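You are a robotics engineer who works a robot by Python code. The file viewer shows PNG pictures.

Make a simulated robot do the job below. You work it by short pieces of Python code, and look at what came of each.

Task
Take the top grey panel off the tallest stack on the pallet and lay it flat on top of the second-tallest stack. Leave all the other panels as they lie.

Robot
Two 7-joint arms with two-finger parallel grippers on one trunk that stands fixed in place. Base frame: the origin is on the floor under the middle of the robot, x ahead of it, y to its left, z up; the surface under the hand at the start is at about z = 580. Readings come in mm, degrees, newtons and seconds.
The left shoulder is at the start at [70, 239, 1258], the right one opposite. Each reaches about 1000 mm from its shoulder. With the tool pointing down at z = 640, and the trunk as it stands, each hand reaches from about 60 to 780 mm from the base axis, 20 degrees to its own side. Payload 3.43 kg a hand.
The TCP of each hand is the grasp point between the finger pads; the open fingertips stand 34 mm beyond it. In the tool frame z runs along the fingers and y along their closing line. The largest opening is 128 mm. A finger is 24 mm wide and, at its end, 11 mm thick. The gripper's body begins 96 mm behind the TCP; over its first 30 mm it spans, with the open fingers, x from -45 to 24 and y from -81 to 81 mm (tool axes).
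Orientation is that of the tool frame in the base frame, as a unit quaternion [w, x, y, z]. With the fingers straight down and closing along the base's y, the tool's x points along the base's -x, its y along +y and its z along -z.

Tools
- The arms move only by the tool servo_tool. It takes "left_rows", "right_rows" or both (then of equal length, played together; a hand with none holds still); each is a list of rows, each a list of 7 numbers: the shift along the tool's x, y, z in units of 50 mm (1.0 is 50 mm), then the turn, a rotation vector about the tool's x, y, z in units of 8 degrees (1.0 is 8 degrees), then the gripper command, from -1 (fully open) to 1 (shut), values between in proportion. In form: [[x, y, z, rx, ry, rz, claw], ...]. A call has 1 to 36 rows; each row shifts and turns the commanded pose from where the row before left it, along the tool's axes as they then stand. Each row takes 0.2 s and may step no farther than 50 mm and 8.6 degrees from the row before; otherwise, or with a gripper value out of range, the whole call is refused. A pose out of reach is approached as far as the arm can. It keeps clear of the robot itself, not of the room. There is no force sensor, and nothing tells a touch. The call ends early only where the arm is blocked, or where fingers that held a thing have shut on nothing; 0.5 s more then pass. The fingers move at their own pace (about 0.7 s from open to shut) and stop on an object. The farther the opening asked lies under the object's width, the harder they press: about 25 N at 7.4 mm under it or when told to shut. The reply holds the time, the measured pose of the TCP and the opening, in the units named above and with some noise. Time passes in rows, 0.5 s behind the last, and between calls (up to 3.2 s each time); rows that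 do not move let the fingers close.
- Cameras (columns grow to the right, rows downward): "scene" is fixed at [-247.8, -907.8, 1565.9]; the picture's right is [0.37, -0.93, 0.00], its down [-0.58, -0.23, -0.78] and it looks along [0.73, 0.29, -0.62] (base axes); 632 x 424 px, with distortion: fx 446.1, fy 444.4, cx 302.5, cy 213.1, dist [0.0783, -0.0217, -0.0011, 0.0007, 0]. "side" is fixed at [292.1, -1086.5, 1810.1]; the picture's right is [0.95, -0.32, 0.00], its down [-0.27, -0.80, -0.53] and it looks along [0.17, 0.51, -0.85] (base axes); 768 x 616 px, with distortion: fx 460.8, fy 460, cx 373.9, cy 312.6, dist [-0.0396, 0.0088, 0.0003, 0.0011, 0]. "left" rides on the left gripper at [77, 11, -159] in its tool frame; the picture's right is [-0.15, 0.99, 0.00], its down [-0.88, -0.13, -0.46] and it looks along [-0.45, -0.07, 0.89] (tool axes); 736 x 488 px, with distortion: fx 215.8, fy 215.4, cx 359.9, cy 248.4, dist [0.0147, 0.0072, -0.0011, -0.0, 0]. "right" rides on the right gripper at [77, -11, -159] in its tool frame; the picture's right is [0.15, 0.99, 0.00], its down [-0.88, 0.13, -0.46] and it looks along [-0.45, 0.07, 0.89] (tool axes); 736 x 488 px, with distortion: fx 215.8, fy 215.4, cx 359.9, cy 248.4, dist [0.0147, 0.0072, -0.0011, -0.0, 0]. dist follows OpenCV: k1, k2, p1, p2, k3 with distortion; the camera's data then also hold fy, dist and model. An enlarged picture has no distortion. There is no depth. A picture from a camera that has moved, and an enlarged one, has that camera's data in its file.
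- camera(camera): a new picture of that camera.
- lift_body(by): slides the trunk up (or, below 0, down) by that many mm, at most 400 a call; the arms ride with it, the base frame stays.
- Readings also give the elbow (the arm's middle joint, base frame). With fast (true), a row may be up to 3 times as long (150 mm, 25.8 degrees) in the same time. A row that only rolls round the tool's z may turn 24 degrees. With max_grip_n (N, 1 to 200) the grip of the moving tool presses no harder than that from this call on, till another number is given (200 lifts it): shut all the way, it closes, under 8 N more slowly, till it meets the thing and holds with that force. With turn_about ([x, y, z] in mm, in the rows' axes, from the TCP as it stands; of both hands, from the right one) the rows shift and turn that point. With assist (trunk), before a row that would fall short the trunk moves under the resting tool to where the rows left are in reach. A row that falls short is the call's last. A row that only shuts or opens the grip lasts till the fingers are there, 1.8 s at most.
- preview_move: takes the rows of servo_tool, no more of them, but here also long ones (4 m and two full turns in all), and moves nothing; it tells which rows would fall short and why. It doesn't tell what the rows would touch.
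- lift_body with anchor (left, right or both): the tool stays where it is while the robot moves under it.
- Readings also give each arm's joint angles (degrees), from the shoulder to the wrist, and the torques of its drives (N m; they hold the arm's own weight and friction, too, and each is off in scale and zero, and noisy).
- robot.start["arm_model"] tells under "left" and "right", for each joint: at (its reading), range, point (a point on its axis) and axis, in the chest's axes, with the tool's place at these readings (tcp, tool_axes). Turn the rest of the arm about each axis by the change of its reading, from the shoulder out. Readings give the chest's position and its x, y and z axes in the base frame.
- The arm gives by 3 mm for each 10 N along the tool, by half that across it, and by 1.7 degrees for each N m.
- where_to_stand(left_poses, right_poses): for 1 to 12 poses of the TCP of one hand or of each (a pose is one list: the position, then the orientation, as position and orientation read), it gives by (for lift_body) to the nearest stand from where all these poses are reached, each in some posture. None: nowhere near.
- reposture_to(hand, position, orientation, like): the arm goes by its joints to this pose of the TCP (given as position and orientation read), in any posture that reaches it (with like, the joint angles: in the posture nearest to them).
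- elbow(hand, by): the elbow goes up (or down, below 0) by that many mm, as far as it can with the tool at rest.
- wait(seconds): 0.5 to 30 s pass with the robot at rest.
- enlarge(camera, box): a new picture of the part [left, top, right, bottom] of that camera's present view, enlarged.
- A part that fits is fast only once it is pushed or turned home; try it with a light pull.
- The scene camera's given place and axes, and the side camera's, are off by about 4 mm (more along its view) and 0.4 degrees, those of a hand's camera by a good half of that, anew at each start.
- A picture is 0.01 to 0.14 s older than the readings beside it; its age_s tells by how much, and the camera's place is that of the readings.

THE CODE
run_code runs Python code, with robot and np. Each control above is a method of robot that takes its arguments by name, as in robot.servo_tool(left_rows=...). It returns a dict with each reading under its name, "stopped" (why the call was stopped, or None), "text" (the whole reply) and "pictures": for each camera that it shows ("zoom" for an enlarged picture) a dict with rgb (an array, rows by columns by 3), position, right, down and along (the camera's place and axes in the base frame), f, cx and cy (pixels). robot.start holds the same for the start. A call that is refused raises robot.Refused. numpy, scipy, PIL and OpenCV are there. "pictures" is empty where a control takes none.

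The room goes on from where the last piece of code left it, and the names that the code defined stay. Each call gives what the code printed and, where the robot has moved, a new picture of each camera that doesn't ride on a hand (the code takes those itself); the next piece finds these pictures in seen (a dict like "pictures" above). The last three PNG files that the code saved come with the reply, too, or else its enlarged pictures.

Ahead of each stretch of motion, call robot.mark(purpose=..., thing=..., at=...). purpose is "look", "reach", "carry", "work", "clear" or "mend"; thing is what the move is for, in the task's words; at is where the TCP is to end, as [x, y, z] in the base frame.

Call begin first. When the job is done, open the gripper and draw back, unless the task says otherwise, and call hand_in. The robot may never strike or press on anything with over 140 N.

Request:
begin()

```text
The code runs in /workdir/runs/start0.
clock: 0.0
left_position: [613.5, -100.9, 1201.6]
left_orientation: [-0.001, -0.001, 1.0, 0.0]
left_width: 128.0
left_joint angles: [102.3, -0.2, -79.5, 71.5, -81.5, 103.5, -106.1]
left_joint torques: [25.73, 1.93, 7.98, -2.73, -0.37, -0.19, 0.46]
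left_elbow: [488.5, 206.4, 1353.5]
right_position: [477.8, -533.4, 1168.0]
right_orientation: [-0.001, -0.001, 1.0, 0.001]
right_width: 128.2
right_joint angles: [-11.6, 126.8, 1.2, 105.8, 123.0, -70.2, 14.2]
right_joint torques: [11.2, 18.28, 8.73, -3.99, -0.32, -0.32, 0.2]
right_elbow: [154.0, -583.4, 1502.9]
trunk travel left (down, up): [-739.0, 201.0]
chest position: [4.1, -2.8, 1257.8]
chest axes: [[1.0, 0.0, -0.0038], [0.0, 1.0, 0.0022], [0.0038, -0.0022, 1.0]]
at 0 s; pictures: scene, side
```

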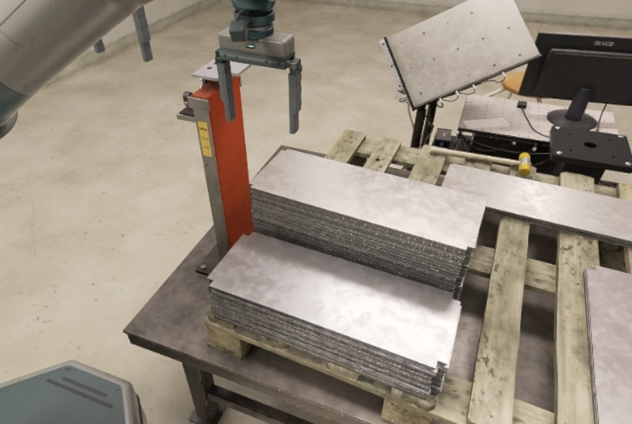

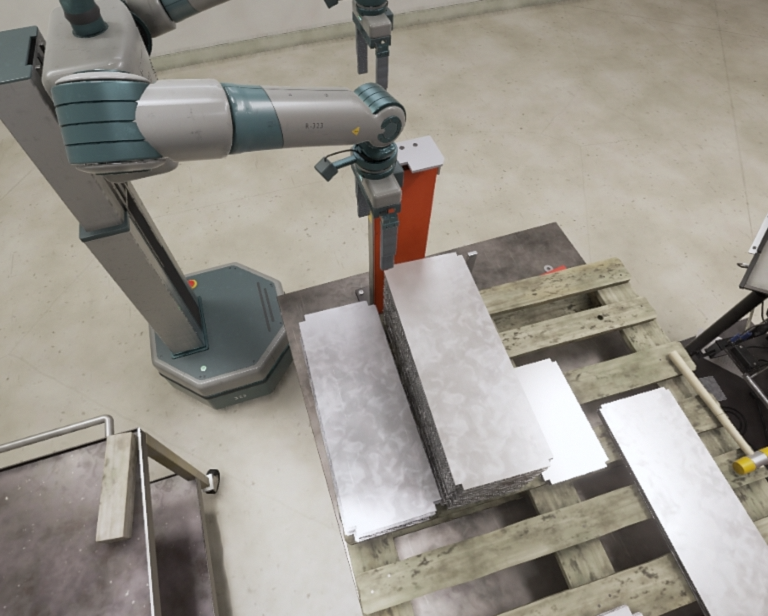

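```python
print(robot.start.keys())
for k,v in robot.start.items():
    if k!='pictures': print(k,v)
for c,p in robot.start['pictures'].items():
    print(c,{k:v for k,v in p.items() if k!='rgb'})
a=robot.enlarge(camera='scene',box=[170,40,400,280])
b=robot.enlarge(camera='scene',box=[330,160,530,420])
c=robot.enlarge(camera='side',box=[280,220,630,570])
print({k:(v if k!='rgb' else v.shape) for k,v in a['pictures']['zoom'].items()})
```

```text
dict_keys(['stopped', 'text', 'clock', 'left_position', 'left_orientation', 'left_width', 'left_joint angles', 'left_joint torques', 'left_elbow', 'right_position', 'right_orientation', 'right_width', 'right_joint angles', 'right_joint torques', 'right_elbow', 'trunk travel left (down, up)', 'chest position', 'chest axes', 'pictures', 'arm_model'])
stopped None
text clock: 0.0
left_position: [613.5, -100.9, 1201.6]
left_orientation: [-0.001, -0.001, 1.0, 0.0]
left_width: 128.0
left_joint angles: [102.3, -0.2, -79.5, 71.5, -81.5, 103.5, -106.1]
left_joint torques: [25.73, 1.93, 7.98, -2.73, -0.37, -0.19, 0.46]
left_elbow: [488.5, 206.4, 1353.5]
right_position: [477.8, -533.4, 1168.0]
right_orientation: [-0.001, -0.001, 1.0, 0.001]
right_width: 128.2
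right_joint angles: [-11.6, 126.8, 1.2, 105.8, 123.0, -70.2, 14.2]
right_joint torques: [11.2, 18.28, 8.73, -3.99, -0.32, -0.32, 0.2]
right_elbow: [154.0, -583.4, 1502.9]
trunk travel left (down, up): [-739.0, 201.0]
chest position: [4.1, -2.8, 1257.8]
chest axes: [[1.0, 0.0, -0.0038], [0.0, 1.0, 0.0022], [0.0038, -0.0022, 1.0]]
clock 0.0
left_position [613.5, -100.9, 1201.6]
left_orientation [-0.001, -0.001, 1.0, 0.0]
left_width 128.0
left_joint angles [102.3, -0.2, -79.5, 71.5, -81.5, 103.5, -106.1]
left_joint torques [25.73, 1.93, 7.98, -2.73, -0.37, -0.19, 0.46]
left_elbow [488.5, 206.4, 1353.5]
right_position [477.8, -533.4, 1168.0]
right_orientation [-0.001, -0.001, 1.0, 0.001]
right_width 128.2
right_joint angles [-11.6, 126.8, 1.2, 105.8, 123.0, -70.2, 14.2]
right_joint torques [11.2, 18.28, 8.73, -3.99, -0.32, -0.32, 0.2]
right_elbow [154.0, -583.4, 1502.9]
trunk travel left (down, up) [-739.0, 201.0]
chest position [4.1, -2.8, 1257.8]
chest axes [[1.0, 0.0, -0.0038], [0.0, 1.0, 0.0022], [0.0038, -0.0022, 1.0]]
arm_model {'left': {'at': [102.3, -0.24, -79.51, 71.48, -81.51, 103.51, -106.13], 'range': [[-66.0, 170.0], [-23.0, 147.0], [-147.0, 147.0], [2.0, 144.0], [-164.0, 164.0], [-115.0, 115.0], [-172.0, 172.0]], 'point': [[65.3, 166.1, 0.2], [65.3, 242.2, 0.1], [190.7, 241.8, 27.9], [482.1, 208.6, 98.7], [541.7, 118.1, 129.3], [603.3, -95.5, 183.9], [603.6, -95.7, 128.9]], 'axis': [[0.0, -1.0, 0.0022], [-0.2167, 0.0022, 0.9762], [-0.9762, 0.0037, -0.2167], [0.2123, -0.1842, -0.9597], [-0.2689, 0.9332, -0.2386], [0.9605, 0.2781, 0.0052], [-0.0064, 0.0034, 1.0]], 'slides': [False, False, False, False, False, False, False], 'tcp': [604.8, -96.3, -52.1], 'tool_axes': [[-1.0, -0.0002, -0.0064], [-0.0002, 1.0, -0.0034], [0.0064, -0.0034, -1.0]]}, 'right': {'at': [-11.56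, 126.79, 1.21, 105.78, 123.03, -70.2, 14.17], 'range': [[-66.0, 170.0], [-23.0, 147.0], [-147.0, 147.0], [2.0, 144.0], [-164.0, 164.0], [-115.0, 115.0], [-172.0, 172.0]], 'point': [[65.3, -160.5, 1.0], [65.3, -236.6, 1.1], [80.4, -339.4, 76.8], [147.9, -578.8, 247.6], [258.8, -579.1, 228.5], [468.1, -526.6, 152.2], [468.4, -526.8, 97.2]], 'axis': [[0.0, -1.0, 0.0022], [-0.9805, 0.0004, 0.1968], [0.1178, -0.7995, 0.589], [0.1369, 0.6005, 0.7878], [0.9144, 0.2292, -0.3336], [0.2448, -0.9696, 0.0047], [0.0065, -0.0033, -1.0]], 'slides': [False, False, False, False, False, False, False], 'tcp': [469.6, -527.4, -83.8], 'tool_axes': [[-1.0, 0.0, -0.0065], [0.0, 1.0, -0.0033], [0.0065, -0.0033, -1.0]]}}
scene {'position': array([-247.8, -907.8, 1565.9]), 'right': array([ 0.3686, -0.9296,  0.    ]), 'down': array([-0.5799, -0.2299, -0.7816]), 'along': array([ 0.7266,  0.2881, -0.6238]), 'f': 446.1, 'cx': 302.5, 'cy': 213.1, 'fy': 444.4, 'dist': array([ 0.0783, -0.0217, -0.0011,  0.0007,  0.    ]), 'model': 'radial', 'age_s': 0.036}
right {'position': array([ 402. , -544.2, 1327.5]), 'right': array([-0.1475,  0.989 ,  0.0018]), 'down': array([0.8809, 0.1305, 0.455 ]), 'along': array([ 0.4497,  0.0687, -0.8905]), 'f': 215.8, 'cx': 359.9, 'cy': 248.4, 'fy': 215.4, 'dist': array([ 0.0147,  0.0072, -0.0011, -0.    ,  0.    ]), 'model': 'radial', 'age_s': 0.041}
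left {'position': array([ 536. ,  -91.7, 1359.4]), 'right': array([1.461e-01, 9.893e-01, 3.000e-04]), 'down': array([ 0.8809, -0.1302,  0.4548]), 'along': array([ 0.4501, -0.0662, -0.8906]), 'f': 215.8, 'cx': 359.9, 'cy': 248.4, 'fy': 215.4, 'dist': array([ 0.0147,  0.0072, -0.0011, -0.    ,  0.    ]), 'model': 'radial', 'age_s': 0.028}
side {'position': array([  292.1, -1086.5,  1810.1]), 'right': array([ 0.9481, -0.3181,  0.    ]), 'down': array([-0.2691, -0.8019, -0.5334]), 'along': array([ 0.1697,  0.5057, -0.8458]), 'f': 460.8, 'cx': 373.9, 'cy': 312.6, 'fy': 460.0, 'dist': array([-0.0396,  0.0088,  0.0003,  0.0011,  0.    ]), 'model': 'radial', 'age_s': 0.021}
{'position': array([-247.8, -907.8, 1565.9]), 'right': array([ 0.3686, -0.9296,  0.    ]), 'down': array([-0.5799, -0.2299, -0.7816]), 'along': array([ 0.7266,  0.2881, -0.6238]), 'f': 787.5, 'cx': 346.5, 'cy': 302.8, 'age_s': 0.036, 'rgb': (421, 632, 3)}
at 0 s; pictures: 002_zoom.png, 003_zoom.png, 004_zoom.png
```

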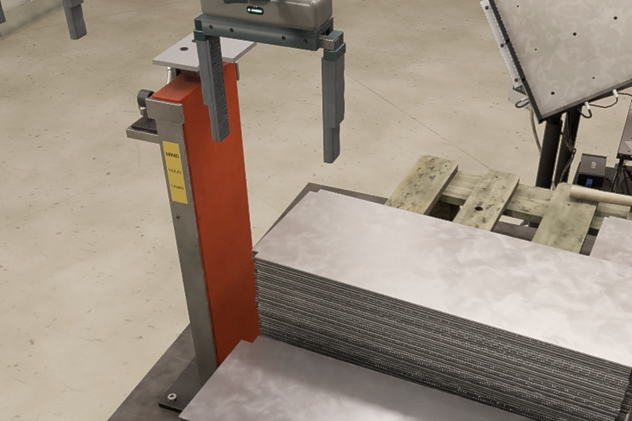

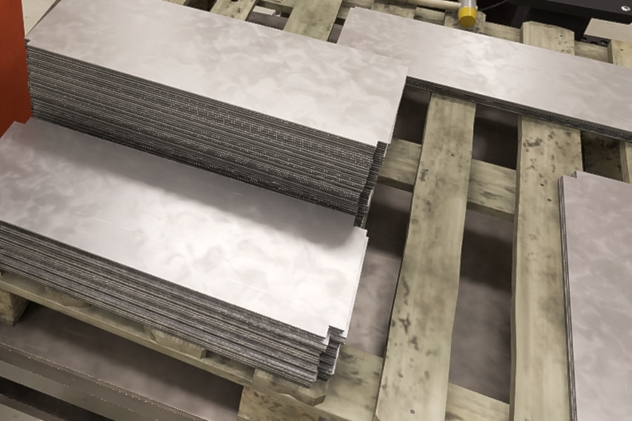

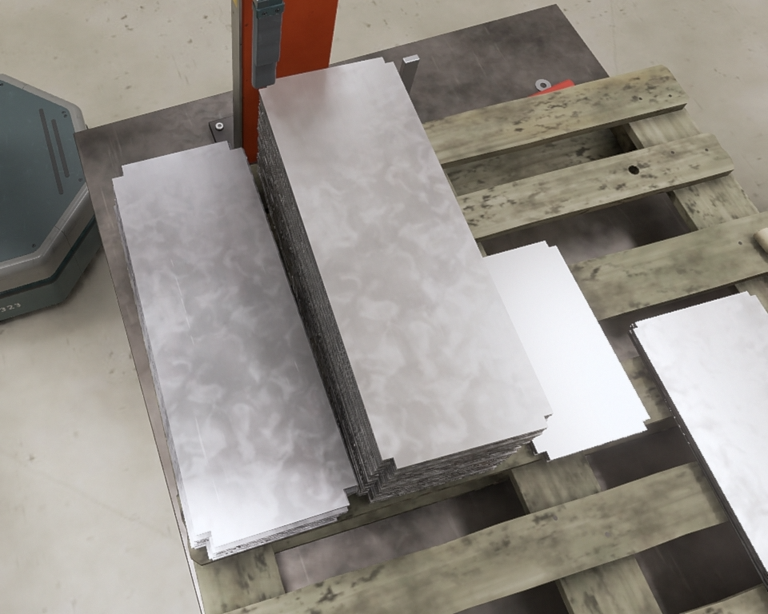

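```python
from PIL import Image
import cv2
def save(p,name,scale=1):
    im=Image.fromarray(p['rgb'])
    if scale!=1: im=im.resize((int(im.width*scale),int(im.height*scale)),Image.LANCZOS)
    im.save(name)
L=robot.camera(camera='left')['pictures']['left'];R=robot.camera(camera='right')['pictures']['right']
save(L,'L.png',1.6);save(R,'R.png',1.6)
z=robot.enlarge(camera='scene',box=[170,50,300,200])['pictures']['zoom'];save(z,'z.png',1.6)
```

```text
at 0 s; pictures: L.png, R.png, z.png
```

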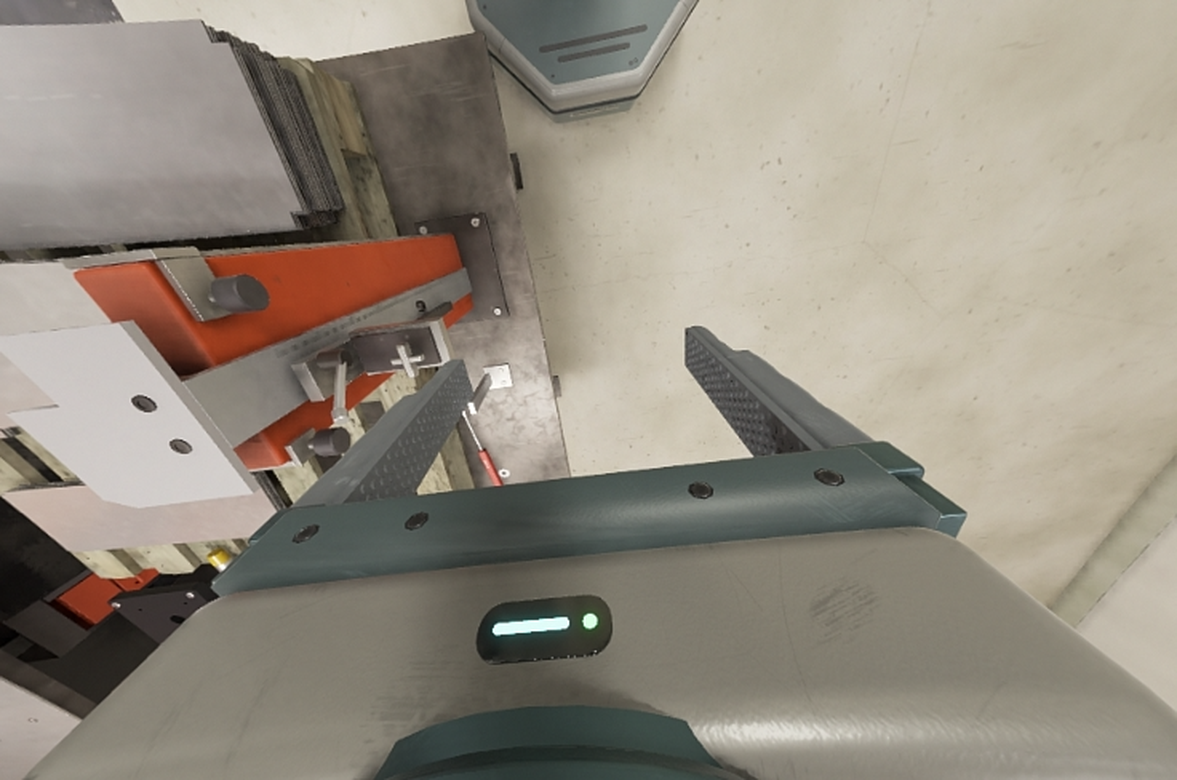

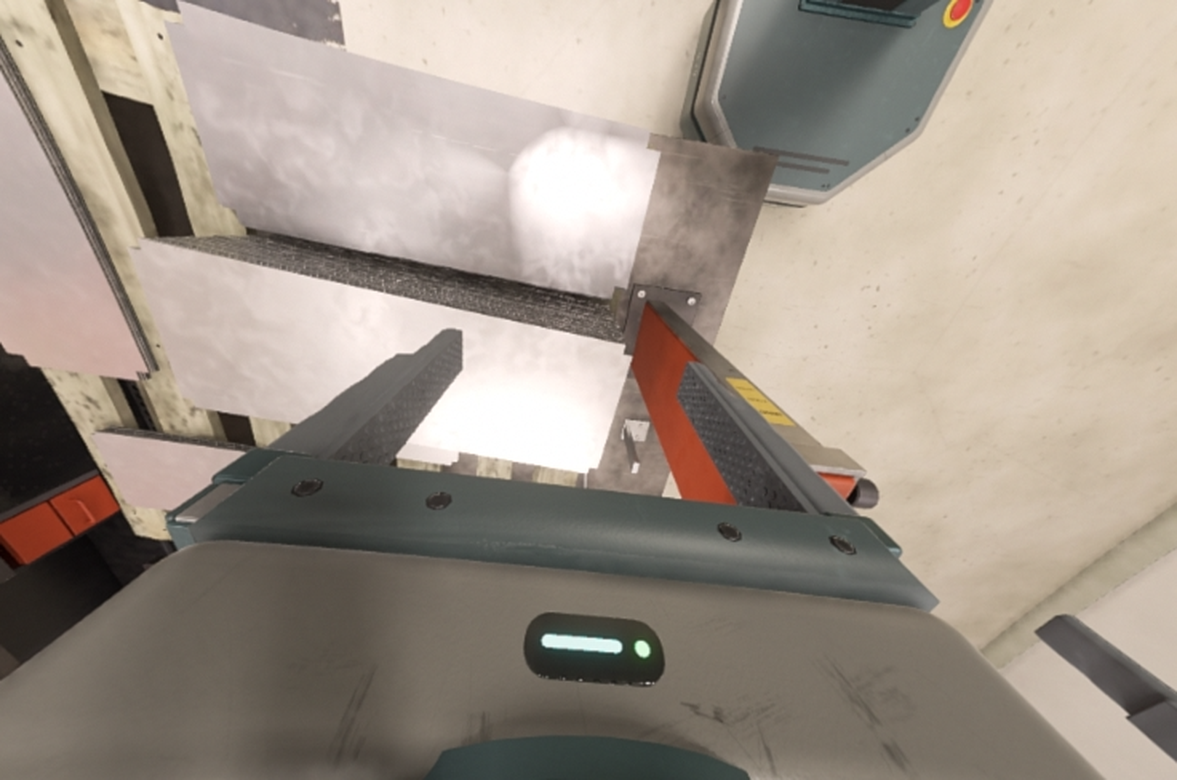

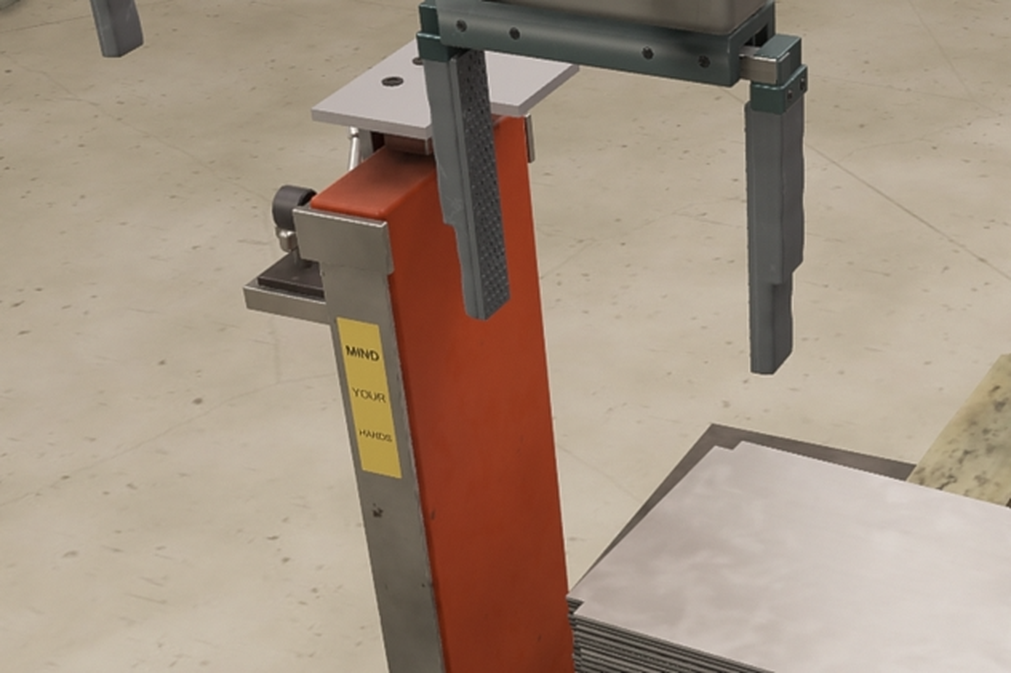

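```python
def ray(p,u,v):
    fy=p.get('fy',p['f'])
    if p.get('dist') is not None:
        K=np.array([[p['f'],0,p['cx']],[0,fy,p['cy']],[0,0,1.]])
        x,y=cv2.undistortPoints(np.array([[[u,v]]],float),K,np.array(p['dist'],float))[0,0]
    else: x,y=(u-p['cx'])/p['f'],(v-p['cy'])/fy
    d=x*p['right']+y*p['down']+p['along']
    return np.array(p['position'],float),d/np.linalg.norm(d)
def proj(p,X):
    X=np.atleast_2d(np.array(X,float))-p['position']
    c=np.stack([X@p['right'],X@p['down'],X@p['along']],1)
    fy=p.get('fy',p['f'])
    K=np.array([[p['f'],0,p['cx']],[0,fy,p['cy']],[0,0,1.]])
    d=np.array(p['dist'],float) if p.get('dist') is not None else np.zeros(5)
    return cv2.projectPoints(c,np.zeros(3),np.zeros(3),K,d)[0][:,0]
def tri(*rays):
    A=np.zeros((3,3));b=np.zeros(3)
    for o,d in rays:
        M=np.eye(3)-np.outer(d,d);A+=M;b+=M@o
    X=np.linalg.solve(A,b)
    return X,[float(np.linalg.norm(np.cross(X-o,d))) for o,d in rays]
def atz(r,z):
    o,d=r;return o+d*(z-o[2])/d[2]
def zoom(cam,box,name=None,scale=1):
    p=robot.enlarge(camera=cam,box=box)['pictures']['zoom']
    if name: save(p,name,scale)
    return p
np.set_printoptions(precision=1,suppress=True)
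s1=zoom('scene',[420,185,525,290],'a.png')
s2=zoom('side',[430,420,558,522],'b.png')
s3=zoom('side',[370,235,498,337],'c.png')
for s in (s1,s2,s3): print(s['f'],s['cx'],s['cy'],s['rgb'].shape)
```

```text
1795.4 -358.3 112.7 (421, 632, 3)
2708.6 -328.7 -634.0 (614, 768, 3)
2755.7 23.3 467.0 (614, 768, 3)
at 0 s; pictures: a.png, b.png, c.png
```

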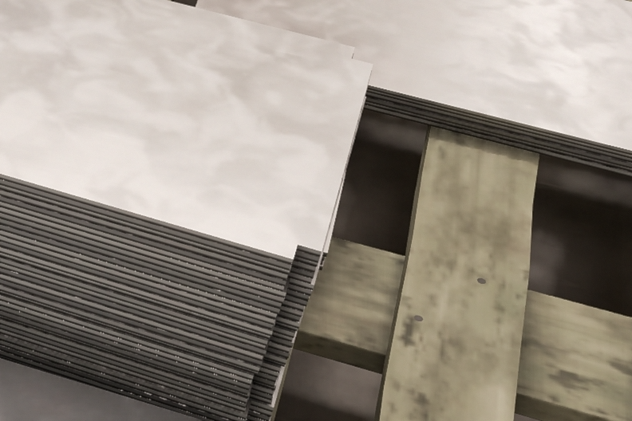

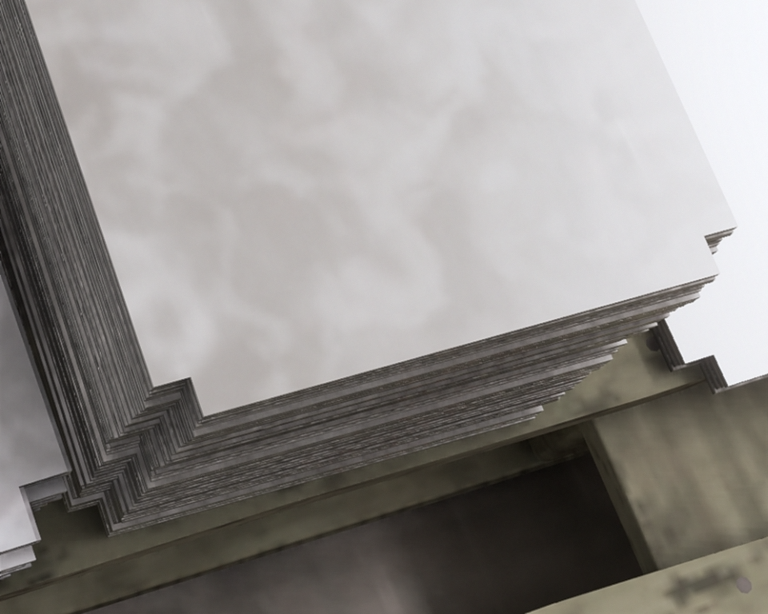

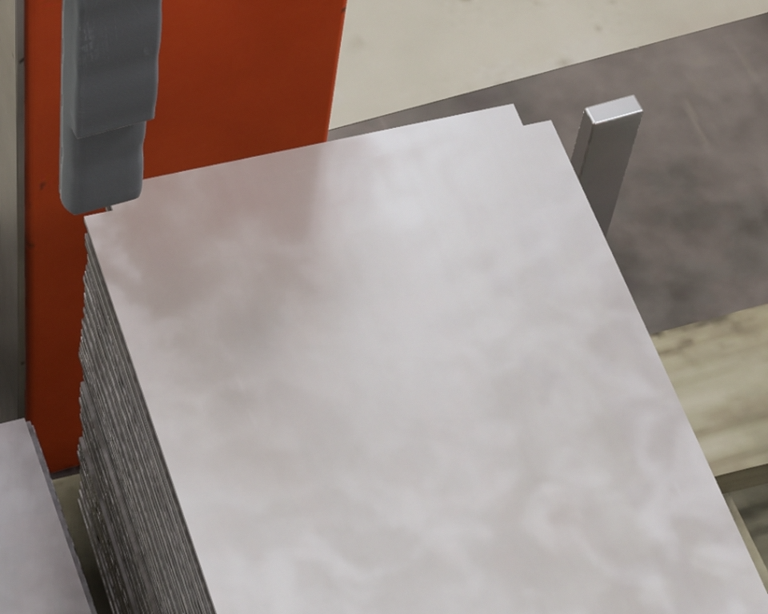

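```python
s4=zoom('scene',[225,135,330,205],'a.png',1.5)
s5=zoom('scene',[385,280,490,410],'b.png',1.5)
s6=zoom('side',[330,465,458,567],'c.png')
for s in (s4,s5,s6): print(s['f'],s['cx'],s['cy'],s['rgb'].shape)
for a,b in [((292,260),(153,387)),((298,245),(190,377)),((324,251),(203,417)),((373,63),(718,273)),((353,58),(704,236)),((355,47),(736,227))]:
    print(tri(ray(s1,*a),ray(s2,*b)))
```

```text
2682.7 465.7 469.7 (421, 632, 3)
1463.6 -120.3 -217.6 (421, 632, 3)
2706.4 265.3 -900.3 (614, 768, 3)
(array([ 487.5, -966.9,  944.1]), [1.9625809107751326, 1.96258091077498])
(array([ 499.1, -968.3,  945.1]), [2.2398404089994046, 2.2398404089993633])
(array([ 497.6, -980.5,  946.6]), [2.4628328930132586, 2.462832893013073])
(array([ 665.9, -992.3,  950.3]), [1.7169101019722883, 1.7169101019724244])
(array([ 667.7, -981.1,  949.7]), [1.9855612455289626, 1.985561245529175])
(array([ 678.6, -981.6,  949.9]), [1.67522460957847, 1.675224609578508])
at 0 s; pictures: a.png, b.png, c.png
```

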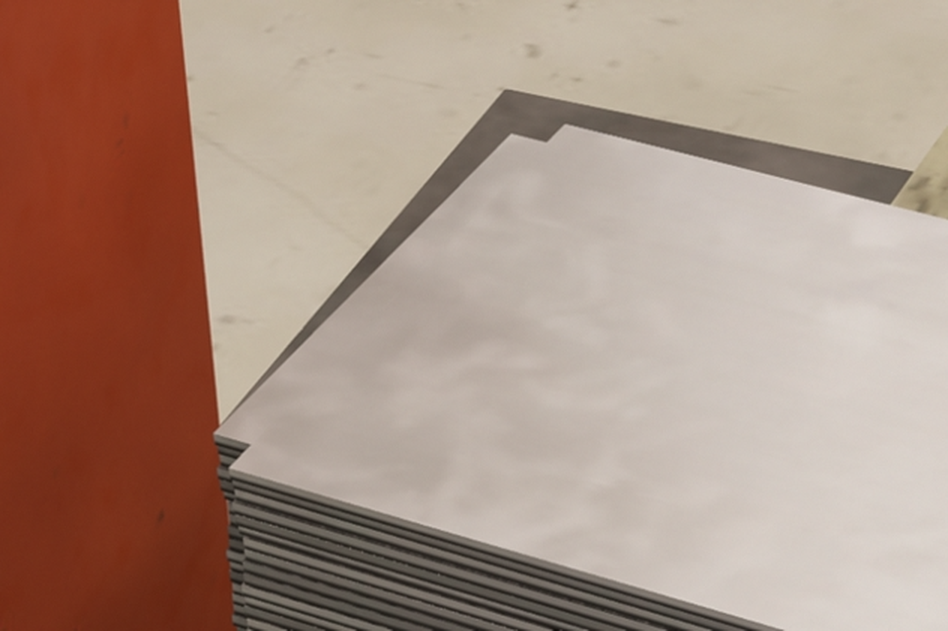

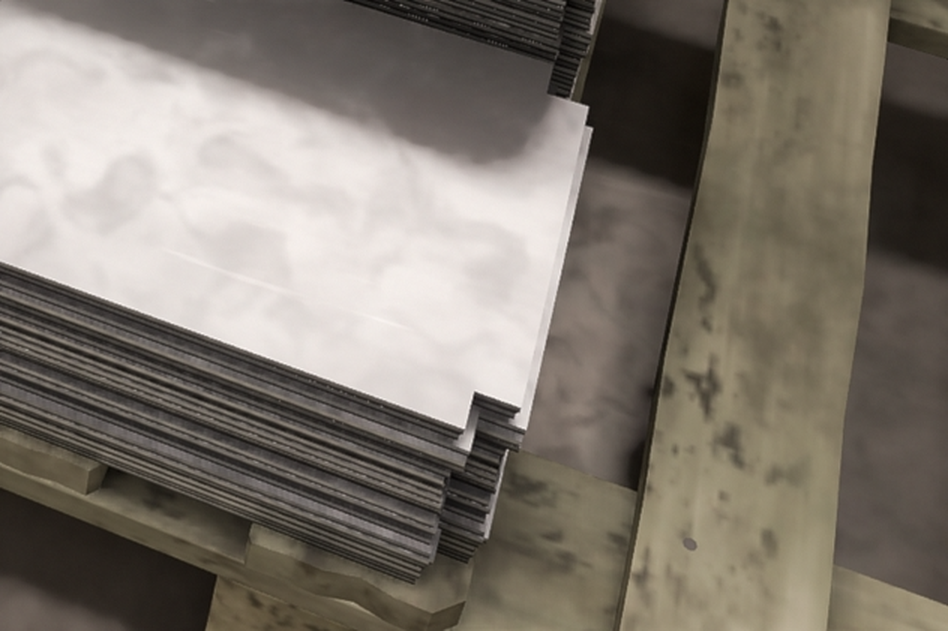

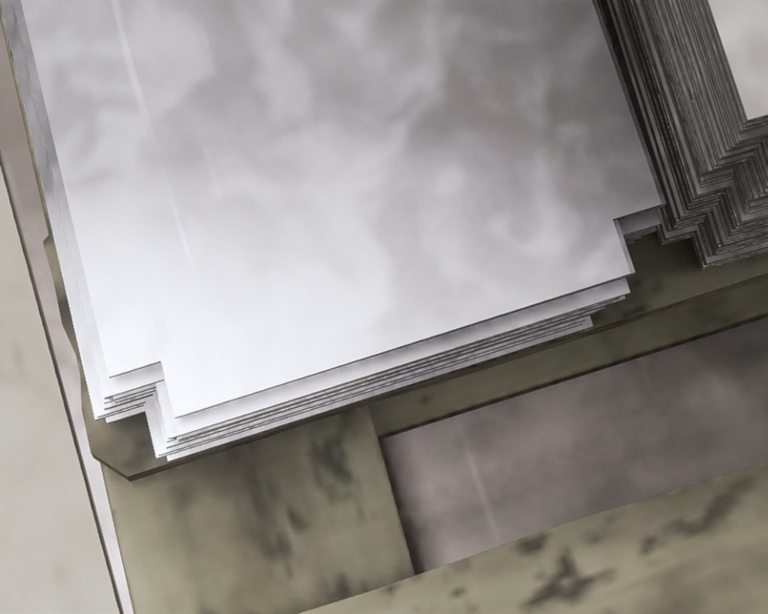

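```python
def T(p,a,sa,q,b,sb): 
    X,e=tri(ray(p,a[0]/sa,a[1]/sa),ray(q,b[0]/sb,b[1]/sb));print(X,round(e[0],1));return X
print('tall left')
for a,b in [((229,468),(85,217)),((511,134),(513,104)),((547,142),(523,125)),((565,124),(551,121))]: T(s4,a,1.5,s3,b,1)
print('second right')
for a,b in [((464,430),(110,376)),((474,392),(160,361)),((520,407),(175,417)),((588,105),(634,272)),((548,94),(613,219))]: T(s5,a,1.5,s6,b,1)
s7=zoom('scene',[190,220,295,300],'a.png',1.5)
s8=zoom('side',[285,270,413,372],'b.png')
s9=zoom('side',[350,115,478,217],'c.png')
```

```text
tall left
[ 526.3 -465.3  942.7] 0.2
[ 708.3 -468.3  946.2] 0.2
[ 707.4 -480.3  946.8] 0.1
[ 719.1 -481.4  946.6] 0.3
second right
[ 280.9 -958.3  823.8] 2.9
[ 298.  -959.3  825. ] 2.8
[ 297.7 -976.7  825.1] 2.6
[ 457.8 -983.9  827.3] 2.4
[ 457.3 -966.6  828. ] 2.8
at 0 s; pictures: a.png, b.png, c.png
```

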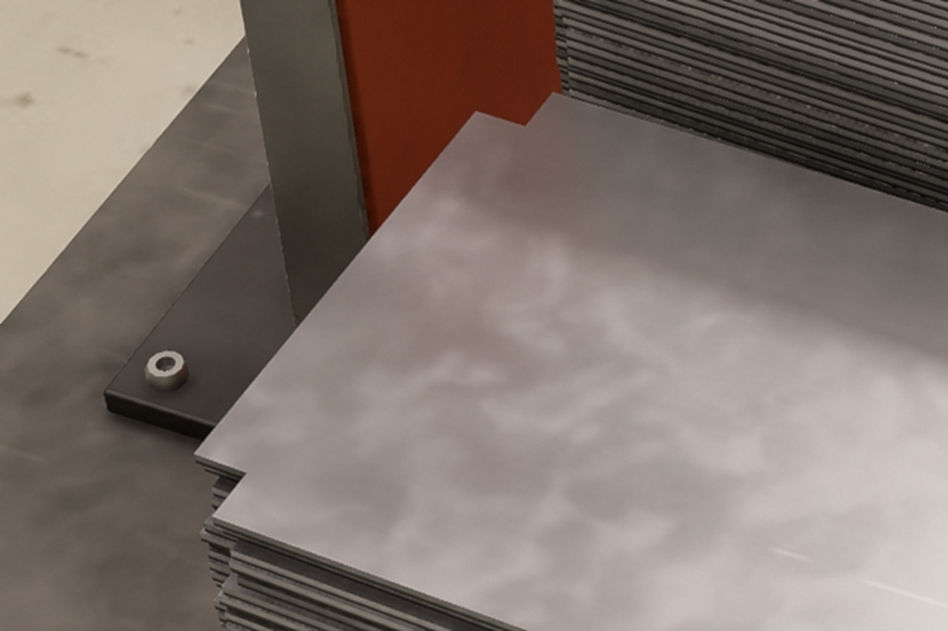

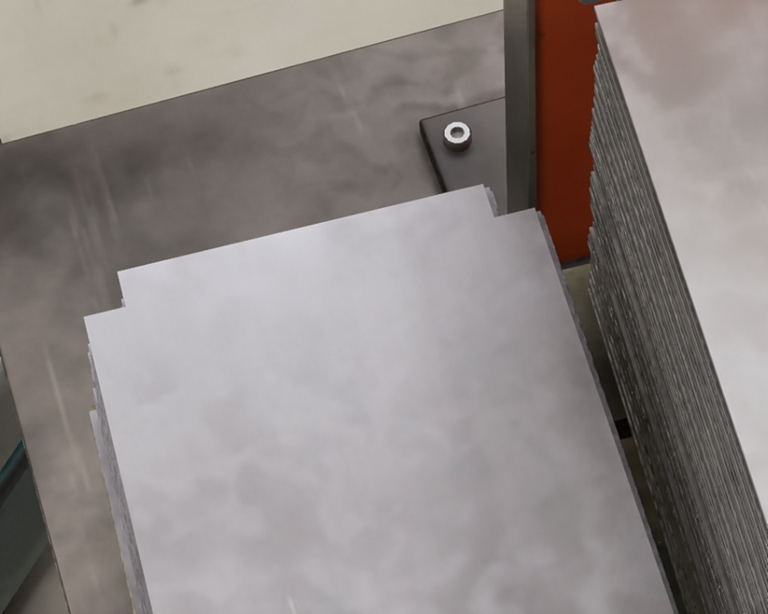

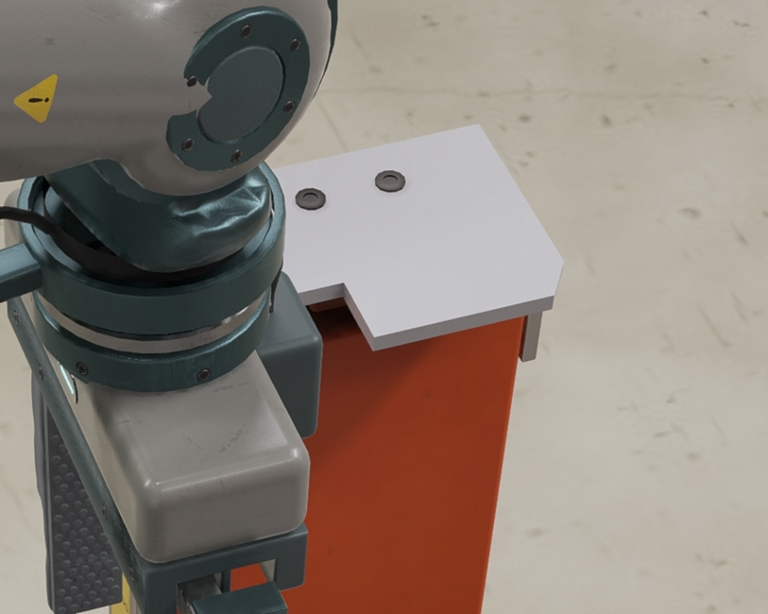

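```python
print('second left')
for a,b in [((212,516),(84,317)),((247,473),(125,306)),((195,454),(118,271)),((476,111),(482,184)),((525,126),(494,217)),((553,92),(535,208))]: T(s7,a,1.5,s8,b,1)
SC=robot.start['pictures']['scene'];SD=robot.start['pictures']['side']
print('post top plate'); T(z,(578,66),1.6,s9,(563,262),1);T(z,(520,106),1.6,s9,(373,337),1)
print('far low stack'); T(SC,(450,164),1,SD,(663,388),1);T(SC,(442,186),1,SD,(600,410),1)
print('right low stack'); T(SC,(598,266),1,SD,(626,605),1)
print('cart wheel',atz(ray(SD,212,482),40))
for zz in (600,700,750,800,850,900): print(zz,atz(ray(SD,140,430),zz),atz(ray(SD,160,612),zz),atz(ray(R,345/1.6,45/1.6),zz),atz(ray(L,122/1.6,20/1.6),zz))
zoom('side',[490,340,640,500],'a.png');zoom('side',[0,390,280,615],'b.png');zoom('side',[520,480,768,616],'c.png')
```

```text
second left
[ 302.8 -466.5  823.2] 1.3
[ 320.2 -467.4  823.8] 1.5
[ 321.6 -449.3  823.2] 1.5
[ 479.9 -457.9  827. ] 1.0
[ 479.6 -475.4  826.6] 1.0
[ 497.7 -476.3  826.5] 0.9
post top plate
[ 671.1 -410.8 1185.4] 4.6
[ 595.6 -421.6 1189. ] 0.6
far low stack
[1106.5 -895.3  764.9] 0.8
[ 902.2 -895.5  806.5] 6.1
right low stack
[  740.  -1264.9   782. ] 12.4
cart wheel [-161.  -543.4   40. ]
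600 [-185.1 -518.   600. ] [-172.2 -962.7  600. ] [ 226.6 -923.1  600. ] [ 189.7 -730.4  600. ]
700 [-145.6 -565.   700. ] [-133.8 -972.9  700. ] [ 250.7 -871.   700. ] [ 235.3 -646.3  700. ]
750 [-125.9 -588.5  750. ] [-114.6 -978.   750. ] [ 262.8 -845.   750. ] [ 258.1 -604.3  750. ]
800 [-106.2 -612.   800. ] [ -95.5 -983.1  800. ] [ 274.8 -818.9  800. ] [ 280.9 -562.2  800. ]
850 [ -86.5 -635.5  850. ] [ -76.3 -988.2  850. ] [ 286.9 -792.9  850. ] [ 303.7 -520.2  850. ]
900 [ -66.8 -658.9  900. ] [ -57.1 -993.4  900. ] [ 298.9 -766.8  900. ] [ 326.5 -478.1  900. ]
at 0 s; pictures: a.png, b.png, c.png
```

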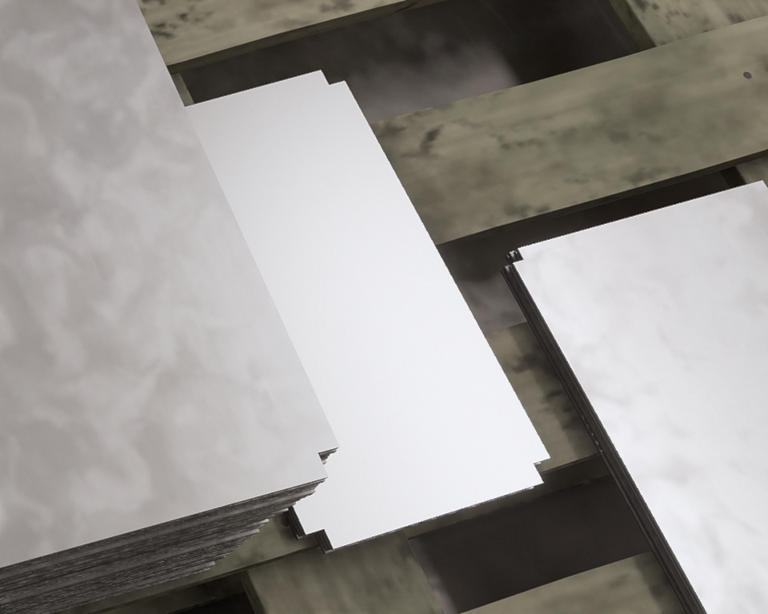

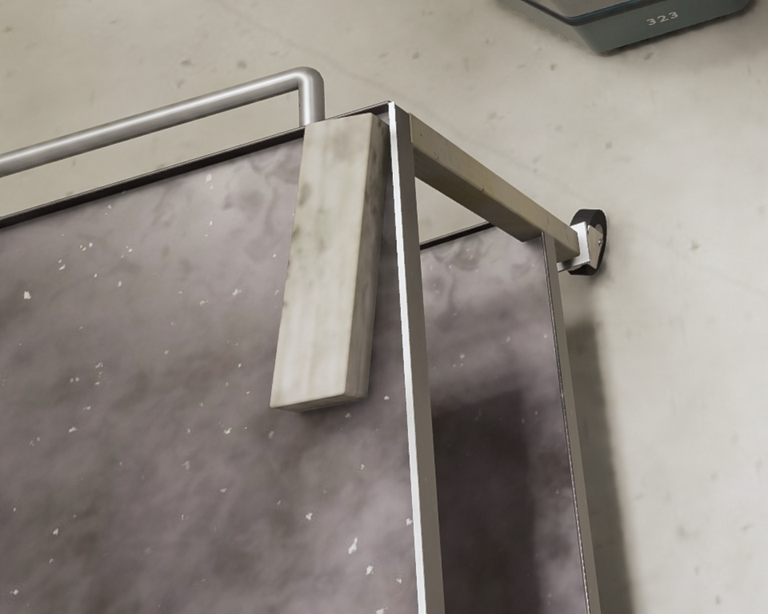

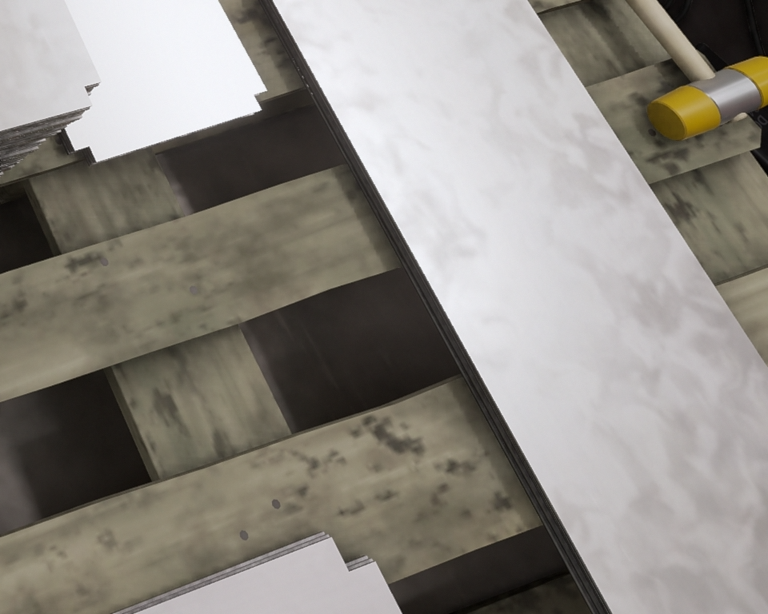

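```python
r1=zoom('right',[345,60,467,240],'a.png',1.5)
r2=zoom('right',[60,120,182,270],'b.png',1.5)
l1=zoom('left',[100,0,240,160],'c.png',1.5)
```

```text
at 0 s; pictures: a.png, b.png, c.png
```

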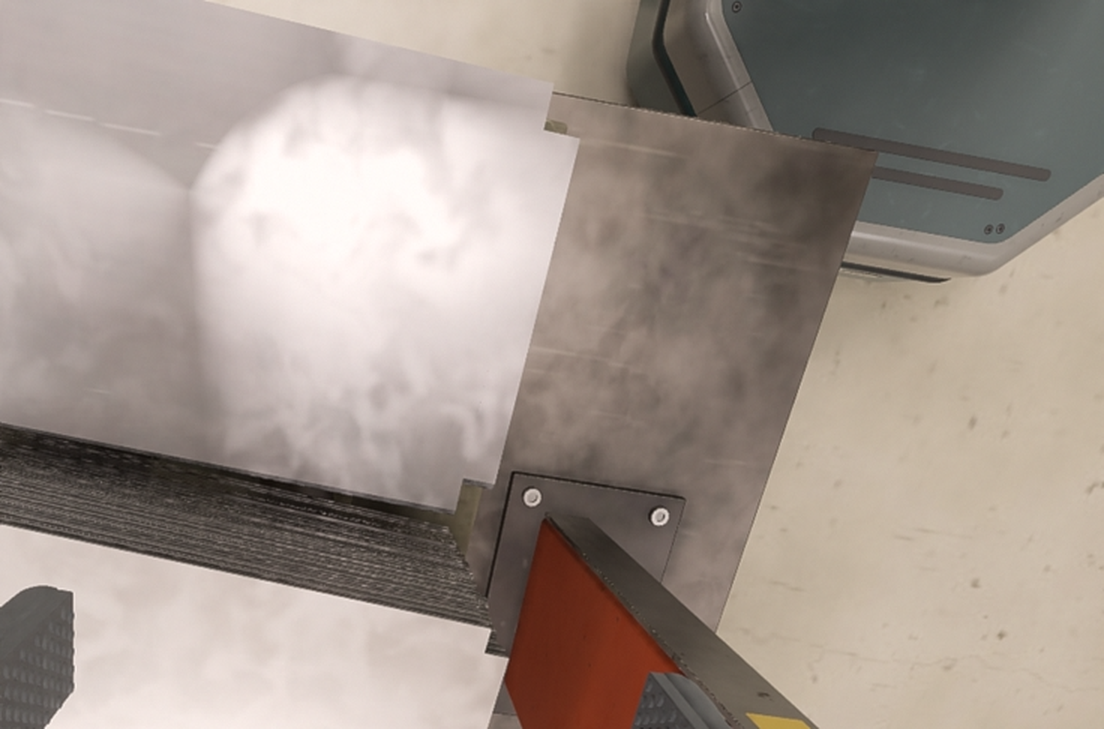

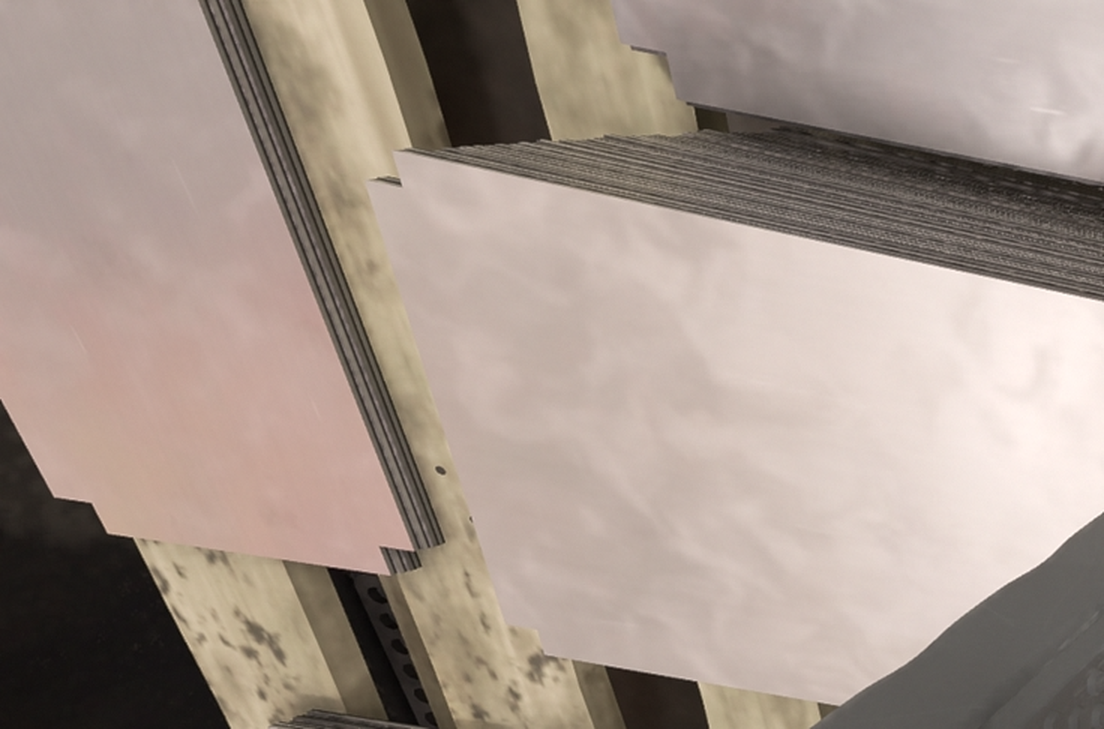

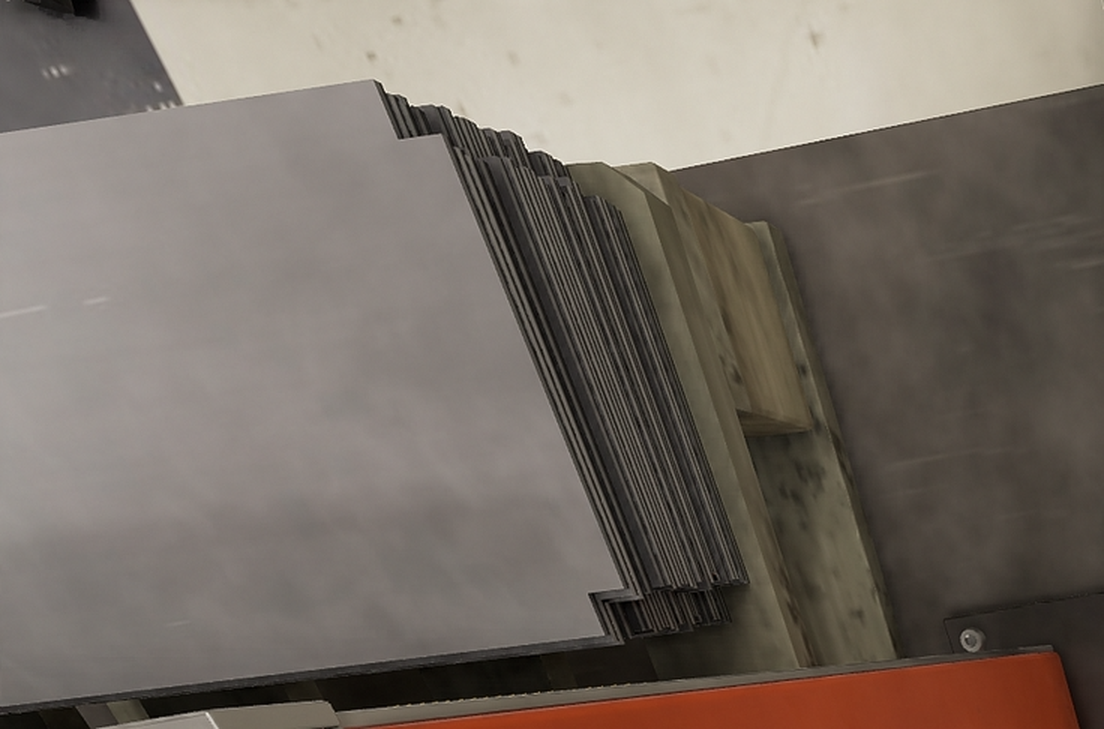

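```python
from scipy.spatial.transform import Rotation as Rot, Slerp
from scipy.optimize import least_squares
def corner(P,sx,sy,k):
    cx,cy,cz,yaw,W,Ln,n=P
    x=sx*(W/2-(0 if k=='L' else n));y=sy*(Ln/2-(0 if k=='S' else n))
    c,s=np.cos(np.radians(yaw)),np.sin(np.radians(yaw))
    return np.array([cx+c*x-s*y,cy+s*x+c*y,cz])
obs=[]
def add(cam,p,sc,obj,lst):
    for key,uv in lst: obs.append((cam,p,obj,key,(np.array(uv,float)+.5)/sc-.5))
add('scene',s1,1,'A',[((-1,-1,'L'),(292,260)),((-1,-1,'I'),(298,245)),((-1,-1,'S'),(324,251)),((1,-1,'S'),(373,63)),((1,-1,'I'),(353,58)),((1,-1,'L'),(355,47))])
add('side',s2,1,'A',[((-1,-1,'L'),(153,387)),((-1,-1,'I'),(190,377)),((-1,-1,'S'),(203,417)),((1,-1,'S'),(718,273)),((1,-1,'I'),(704,236)),((1,-1,'L'),(736,227))])
add('scene',s4,1.5,'A',[((-1,1,'L'),(229,468)),((-1,1,'I'),(251,445)),((-1,1,'S'),(214,434)),((1,1,'S'),(511,134)),((1,1,'I'),(547,142)),((1,1,'L'),(565,124))])
add('side',s3,1,'A',[((-1,1,'L'),(85,217)),((1,1,'S'),(513,104)),((1,1,'I'),(523,125)),((1,1,'L'),(551,121))])
add('right',r1,1.5,'A',[((-1,1,'L'),(490,629)),((-1,1,'I'),(485,653)),((-1,1,'S'),(509,658))])
add('right',r2,1.5,'A',[((-1,-1,'L'),(392,151)),((-1,-1,'I'),(402,186)),((-1,-1,'S'),(367,180)),((1,-1,'L'),(544,654)),((1,-1,'I'),(537,630)),((1,-1,'S'),(506,626))])
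add('scene',s5,1.5,'B',[((-1,-1,'L'),(464,430)),((-1,-1,'I'),(474,392)),((-1,-1,'S'),(520,407)),((1,-1,'S'),(588,105)),((1,-1,'I'),(548,94))])
add('side',s6,1,'B',[((-1,-1,'L'),(110,376)),((-1,-1,'I'),(160,361)),((-1,-1,'S'),(175,417)),((1,-1,'S'),(634,272)),((1,-1,'I'),(613,219)),((1,-1,'L'),(661,204))])
add('scene',s7,1.5,'B',[((-1,1,'L'),(212,516)),((-1,1,'I'),(247,473)),((-1,1,'S'),(195,454)),((1,1,'S'),(476,111)),((1,1,'I'),(525,126)),((1,1,'L'),(553,92))])
add('side',s8,1,'B',[((-1,1,'L'),(84,317)),((-1,1,'I'),(125,306)),((-1,1,'S'),(118,271)),((1,1,'S'),(482,184)),((1,1,'I'),(494,217)),((1,1,'L'),(535,208))])
add('right',r1,1.5,'B',[((-1,1,'L'),(553,84)),((-1,1,'I'),(544,130)),((-1,1,'S'),(579,139)),((1,1,'S'),(496,484)),((1,1,'I'),(462,477)),((1,1,'L'),(454,512))])
add('right',r2,1.5,'B',[((1,-1,'S'),(630,45)),((1,-1,'I'),(665,52)),((1,-1,'L'),(676,99))])
add('left',l1,1.5,'B',[((-1,1,'L'),(373,80)),((-1,1,'I'),(398,139)),((-1,1,'S'),(441,134)),((1,1,'S'),(624,588)),((1,1,'I'),(588,593)),((1,1,'L'),(605,635))])
free=[[('scene',s7,np.array([167,364])/1.5),('side',s8,np.array([457,132])),('right',r1,np.array([532,497])/1.5),('left',l1,np.array([969,639])/1.5)],
      [('scene',SC,np.array([123.5,331])),('side',s8,np.array([-2,144])),('right',r1,np.array([878,153])/1.5)]][:1]
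cams=['scene','side','right','left']
def fix(p,d):
    q=dict(p);Rm=Rot.from_rotvec(np.radians(d[3:]))
    q['position']=p['position']+d[:3]
    for k in('right','down','along'):q[k]=Rm.apply(p[k])
    return q
def res(x):
    P={'A':x[:7],'B':x[7:14]};D={c:x[14+6*i:20+6*i] for i,c in enumerate(cams)};r=[]
    for cam,p,o,key,uv in obs:
        r+=list((proj(fix(p,D[cam]),corner(P[o],*key))[0]-uv)/1.2)
    for i,f in enumerate(free):
        for cam,p,uv in f: r+=list((proj(fix(p,D[cam]),x[38+3*i:41+3*i])[0]-uv)/1.5)
    for c in cams:
        k=1 if c in('scene','side') else .6
        r+=list(D[c][:3]/(3.5*k))+list(D[c][3:]/(.3*k))
    return np.array(r)
x0=np.r_[603,-723,946,-4.5,193,527,12,389,-717,825,-2.5,195,527,17,np.zeros(24),500,-330,600]
sol=least_squares(res,x0);x=sol.x;sd=np.sqrt(np.diag(np.linalg.inv(sol.jac.T@sol.jac)))
np.set_printoptions(precision=2,suppress=True)
PA=x[:7].copy();PB=x[7:14].copy();D={c:x[14+6*i:20+6*i].copy() for i,c in enumerate(cams)}
print(PA,sd[:7]);print(PB,sd[7:14]);print(D,x[38:]);print(np.sqrt(np.mean(sol.fun**2)),np.abs(sol.fun).max())
e=zoom('scene',[310,190,415,260],'a.png',2)
e2=zoom('scene',[270,305,375,375],'b.png',2)
```

```text
[ 604.66 -726.12  928.25   -4.07  197.86  528.85   11.84] [1.78 1.71 2.24 0.12 0.7  1.67 0.15]
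[ 386.35 -720.    808.37   -2.41  198.75  530.23   17.8 ] [1.59 1.62 2.52 0.12 0.67 1.67 0.15]
{'scene': array([-10.06,  14.4 , -16.45,  -0.65,  -0.36,  -0.59]), 'side': array([ 2.16,  7.65,  5.81, -1.01,  0.4 , -0.  ]), 'right': array([-0.19, -9.33,  0.09,  1.14, -0.07,  0.05]), 'left': array([3.03, 1.4 , 3.74, 0.79, 0.31, 0.9 ])} [ 498.48 -334.28  644.43]
4.396933802837546 35.73796364395306
at 0 s; pictures: a.png, b.png
```

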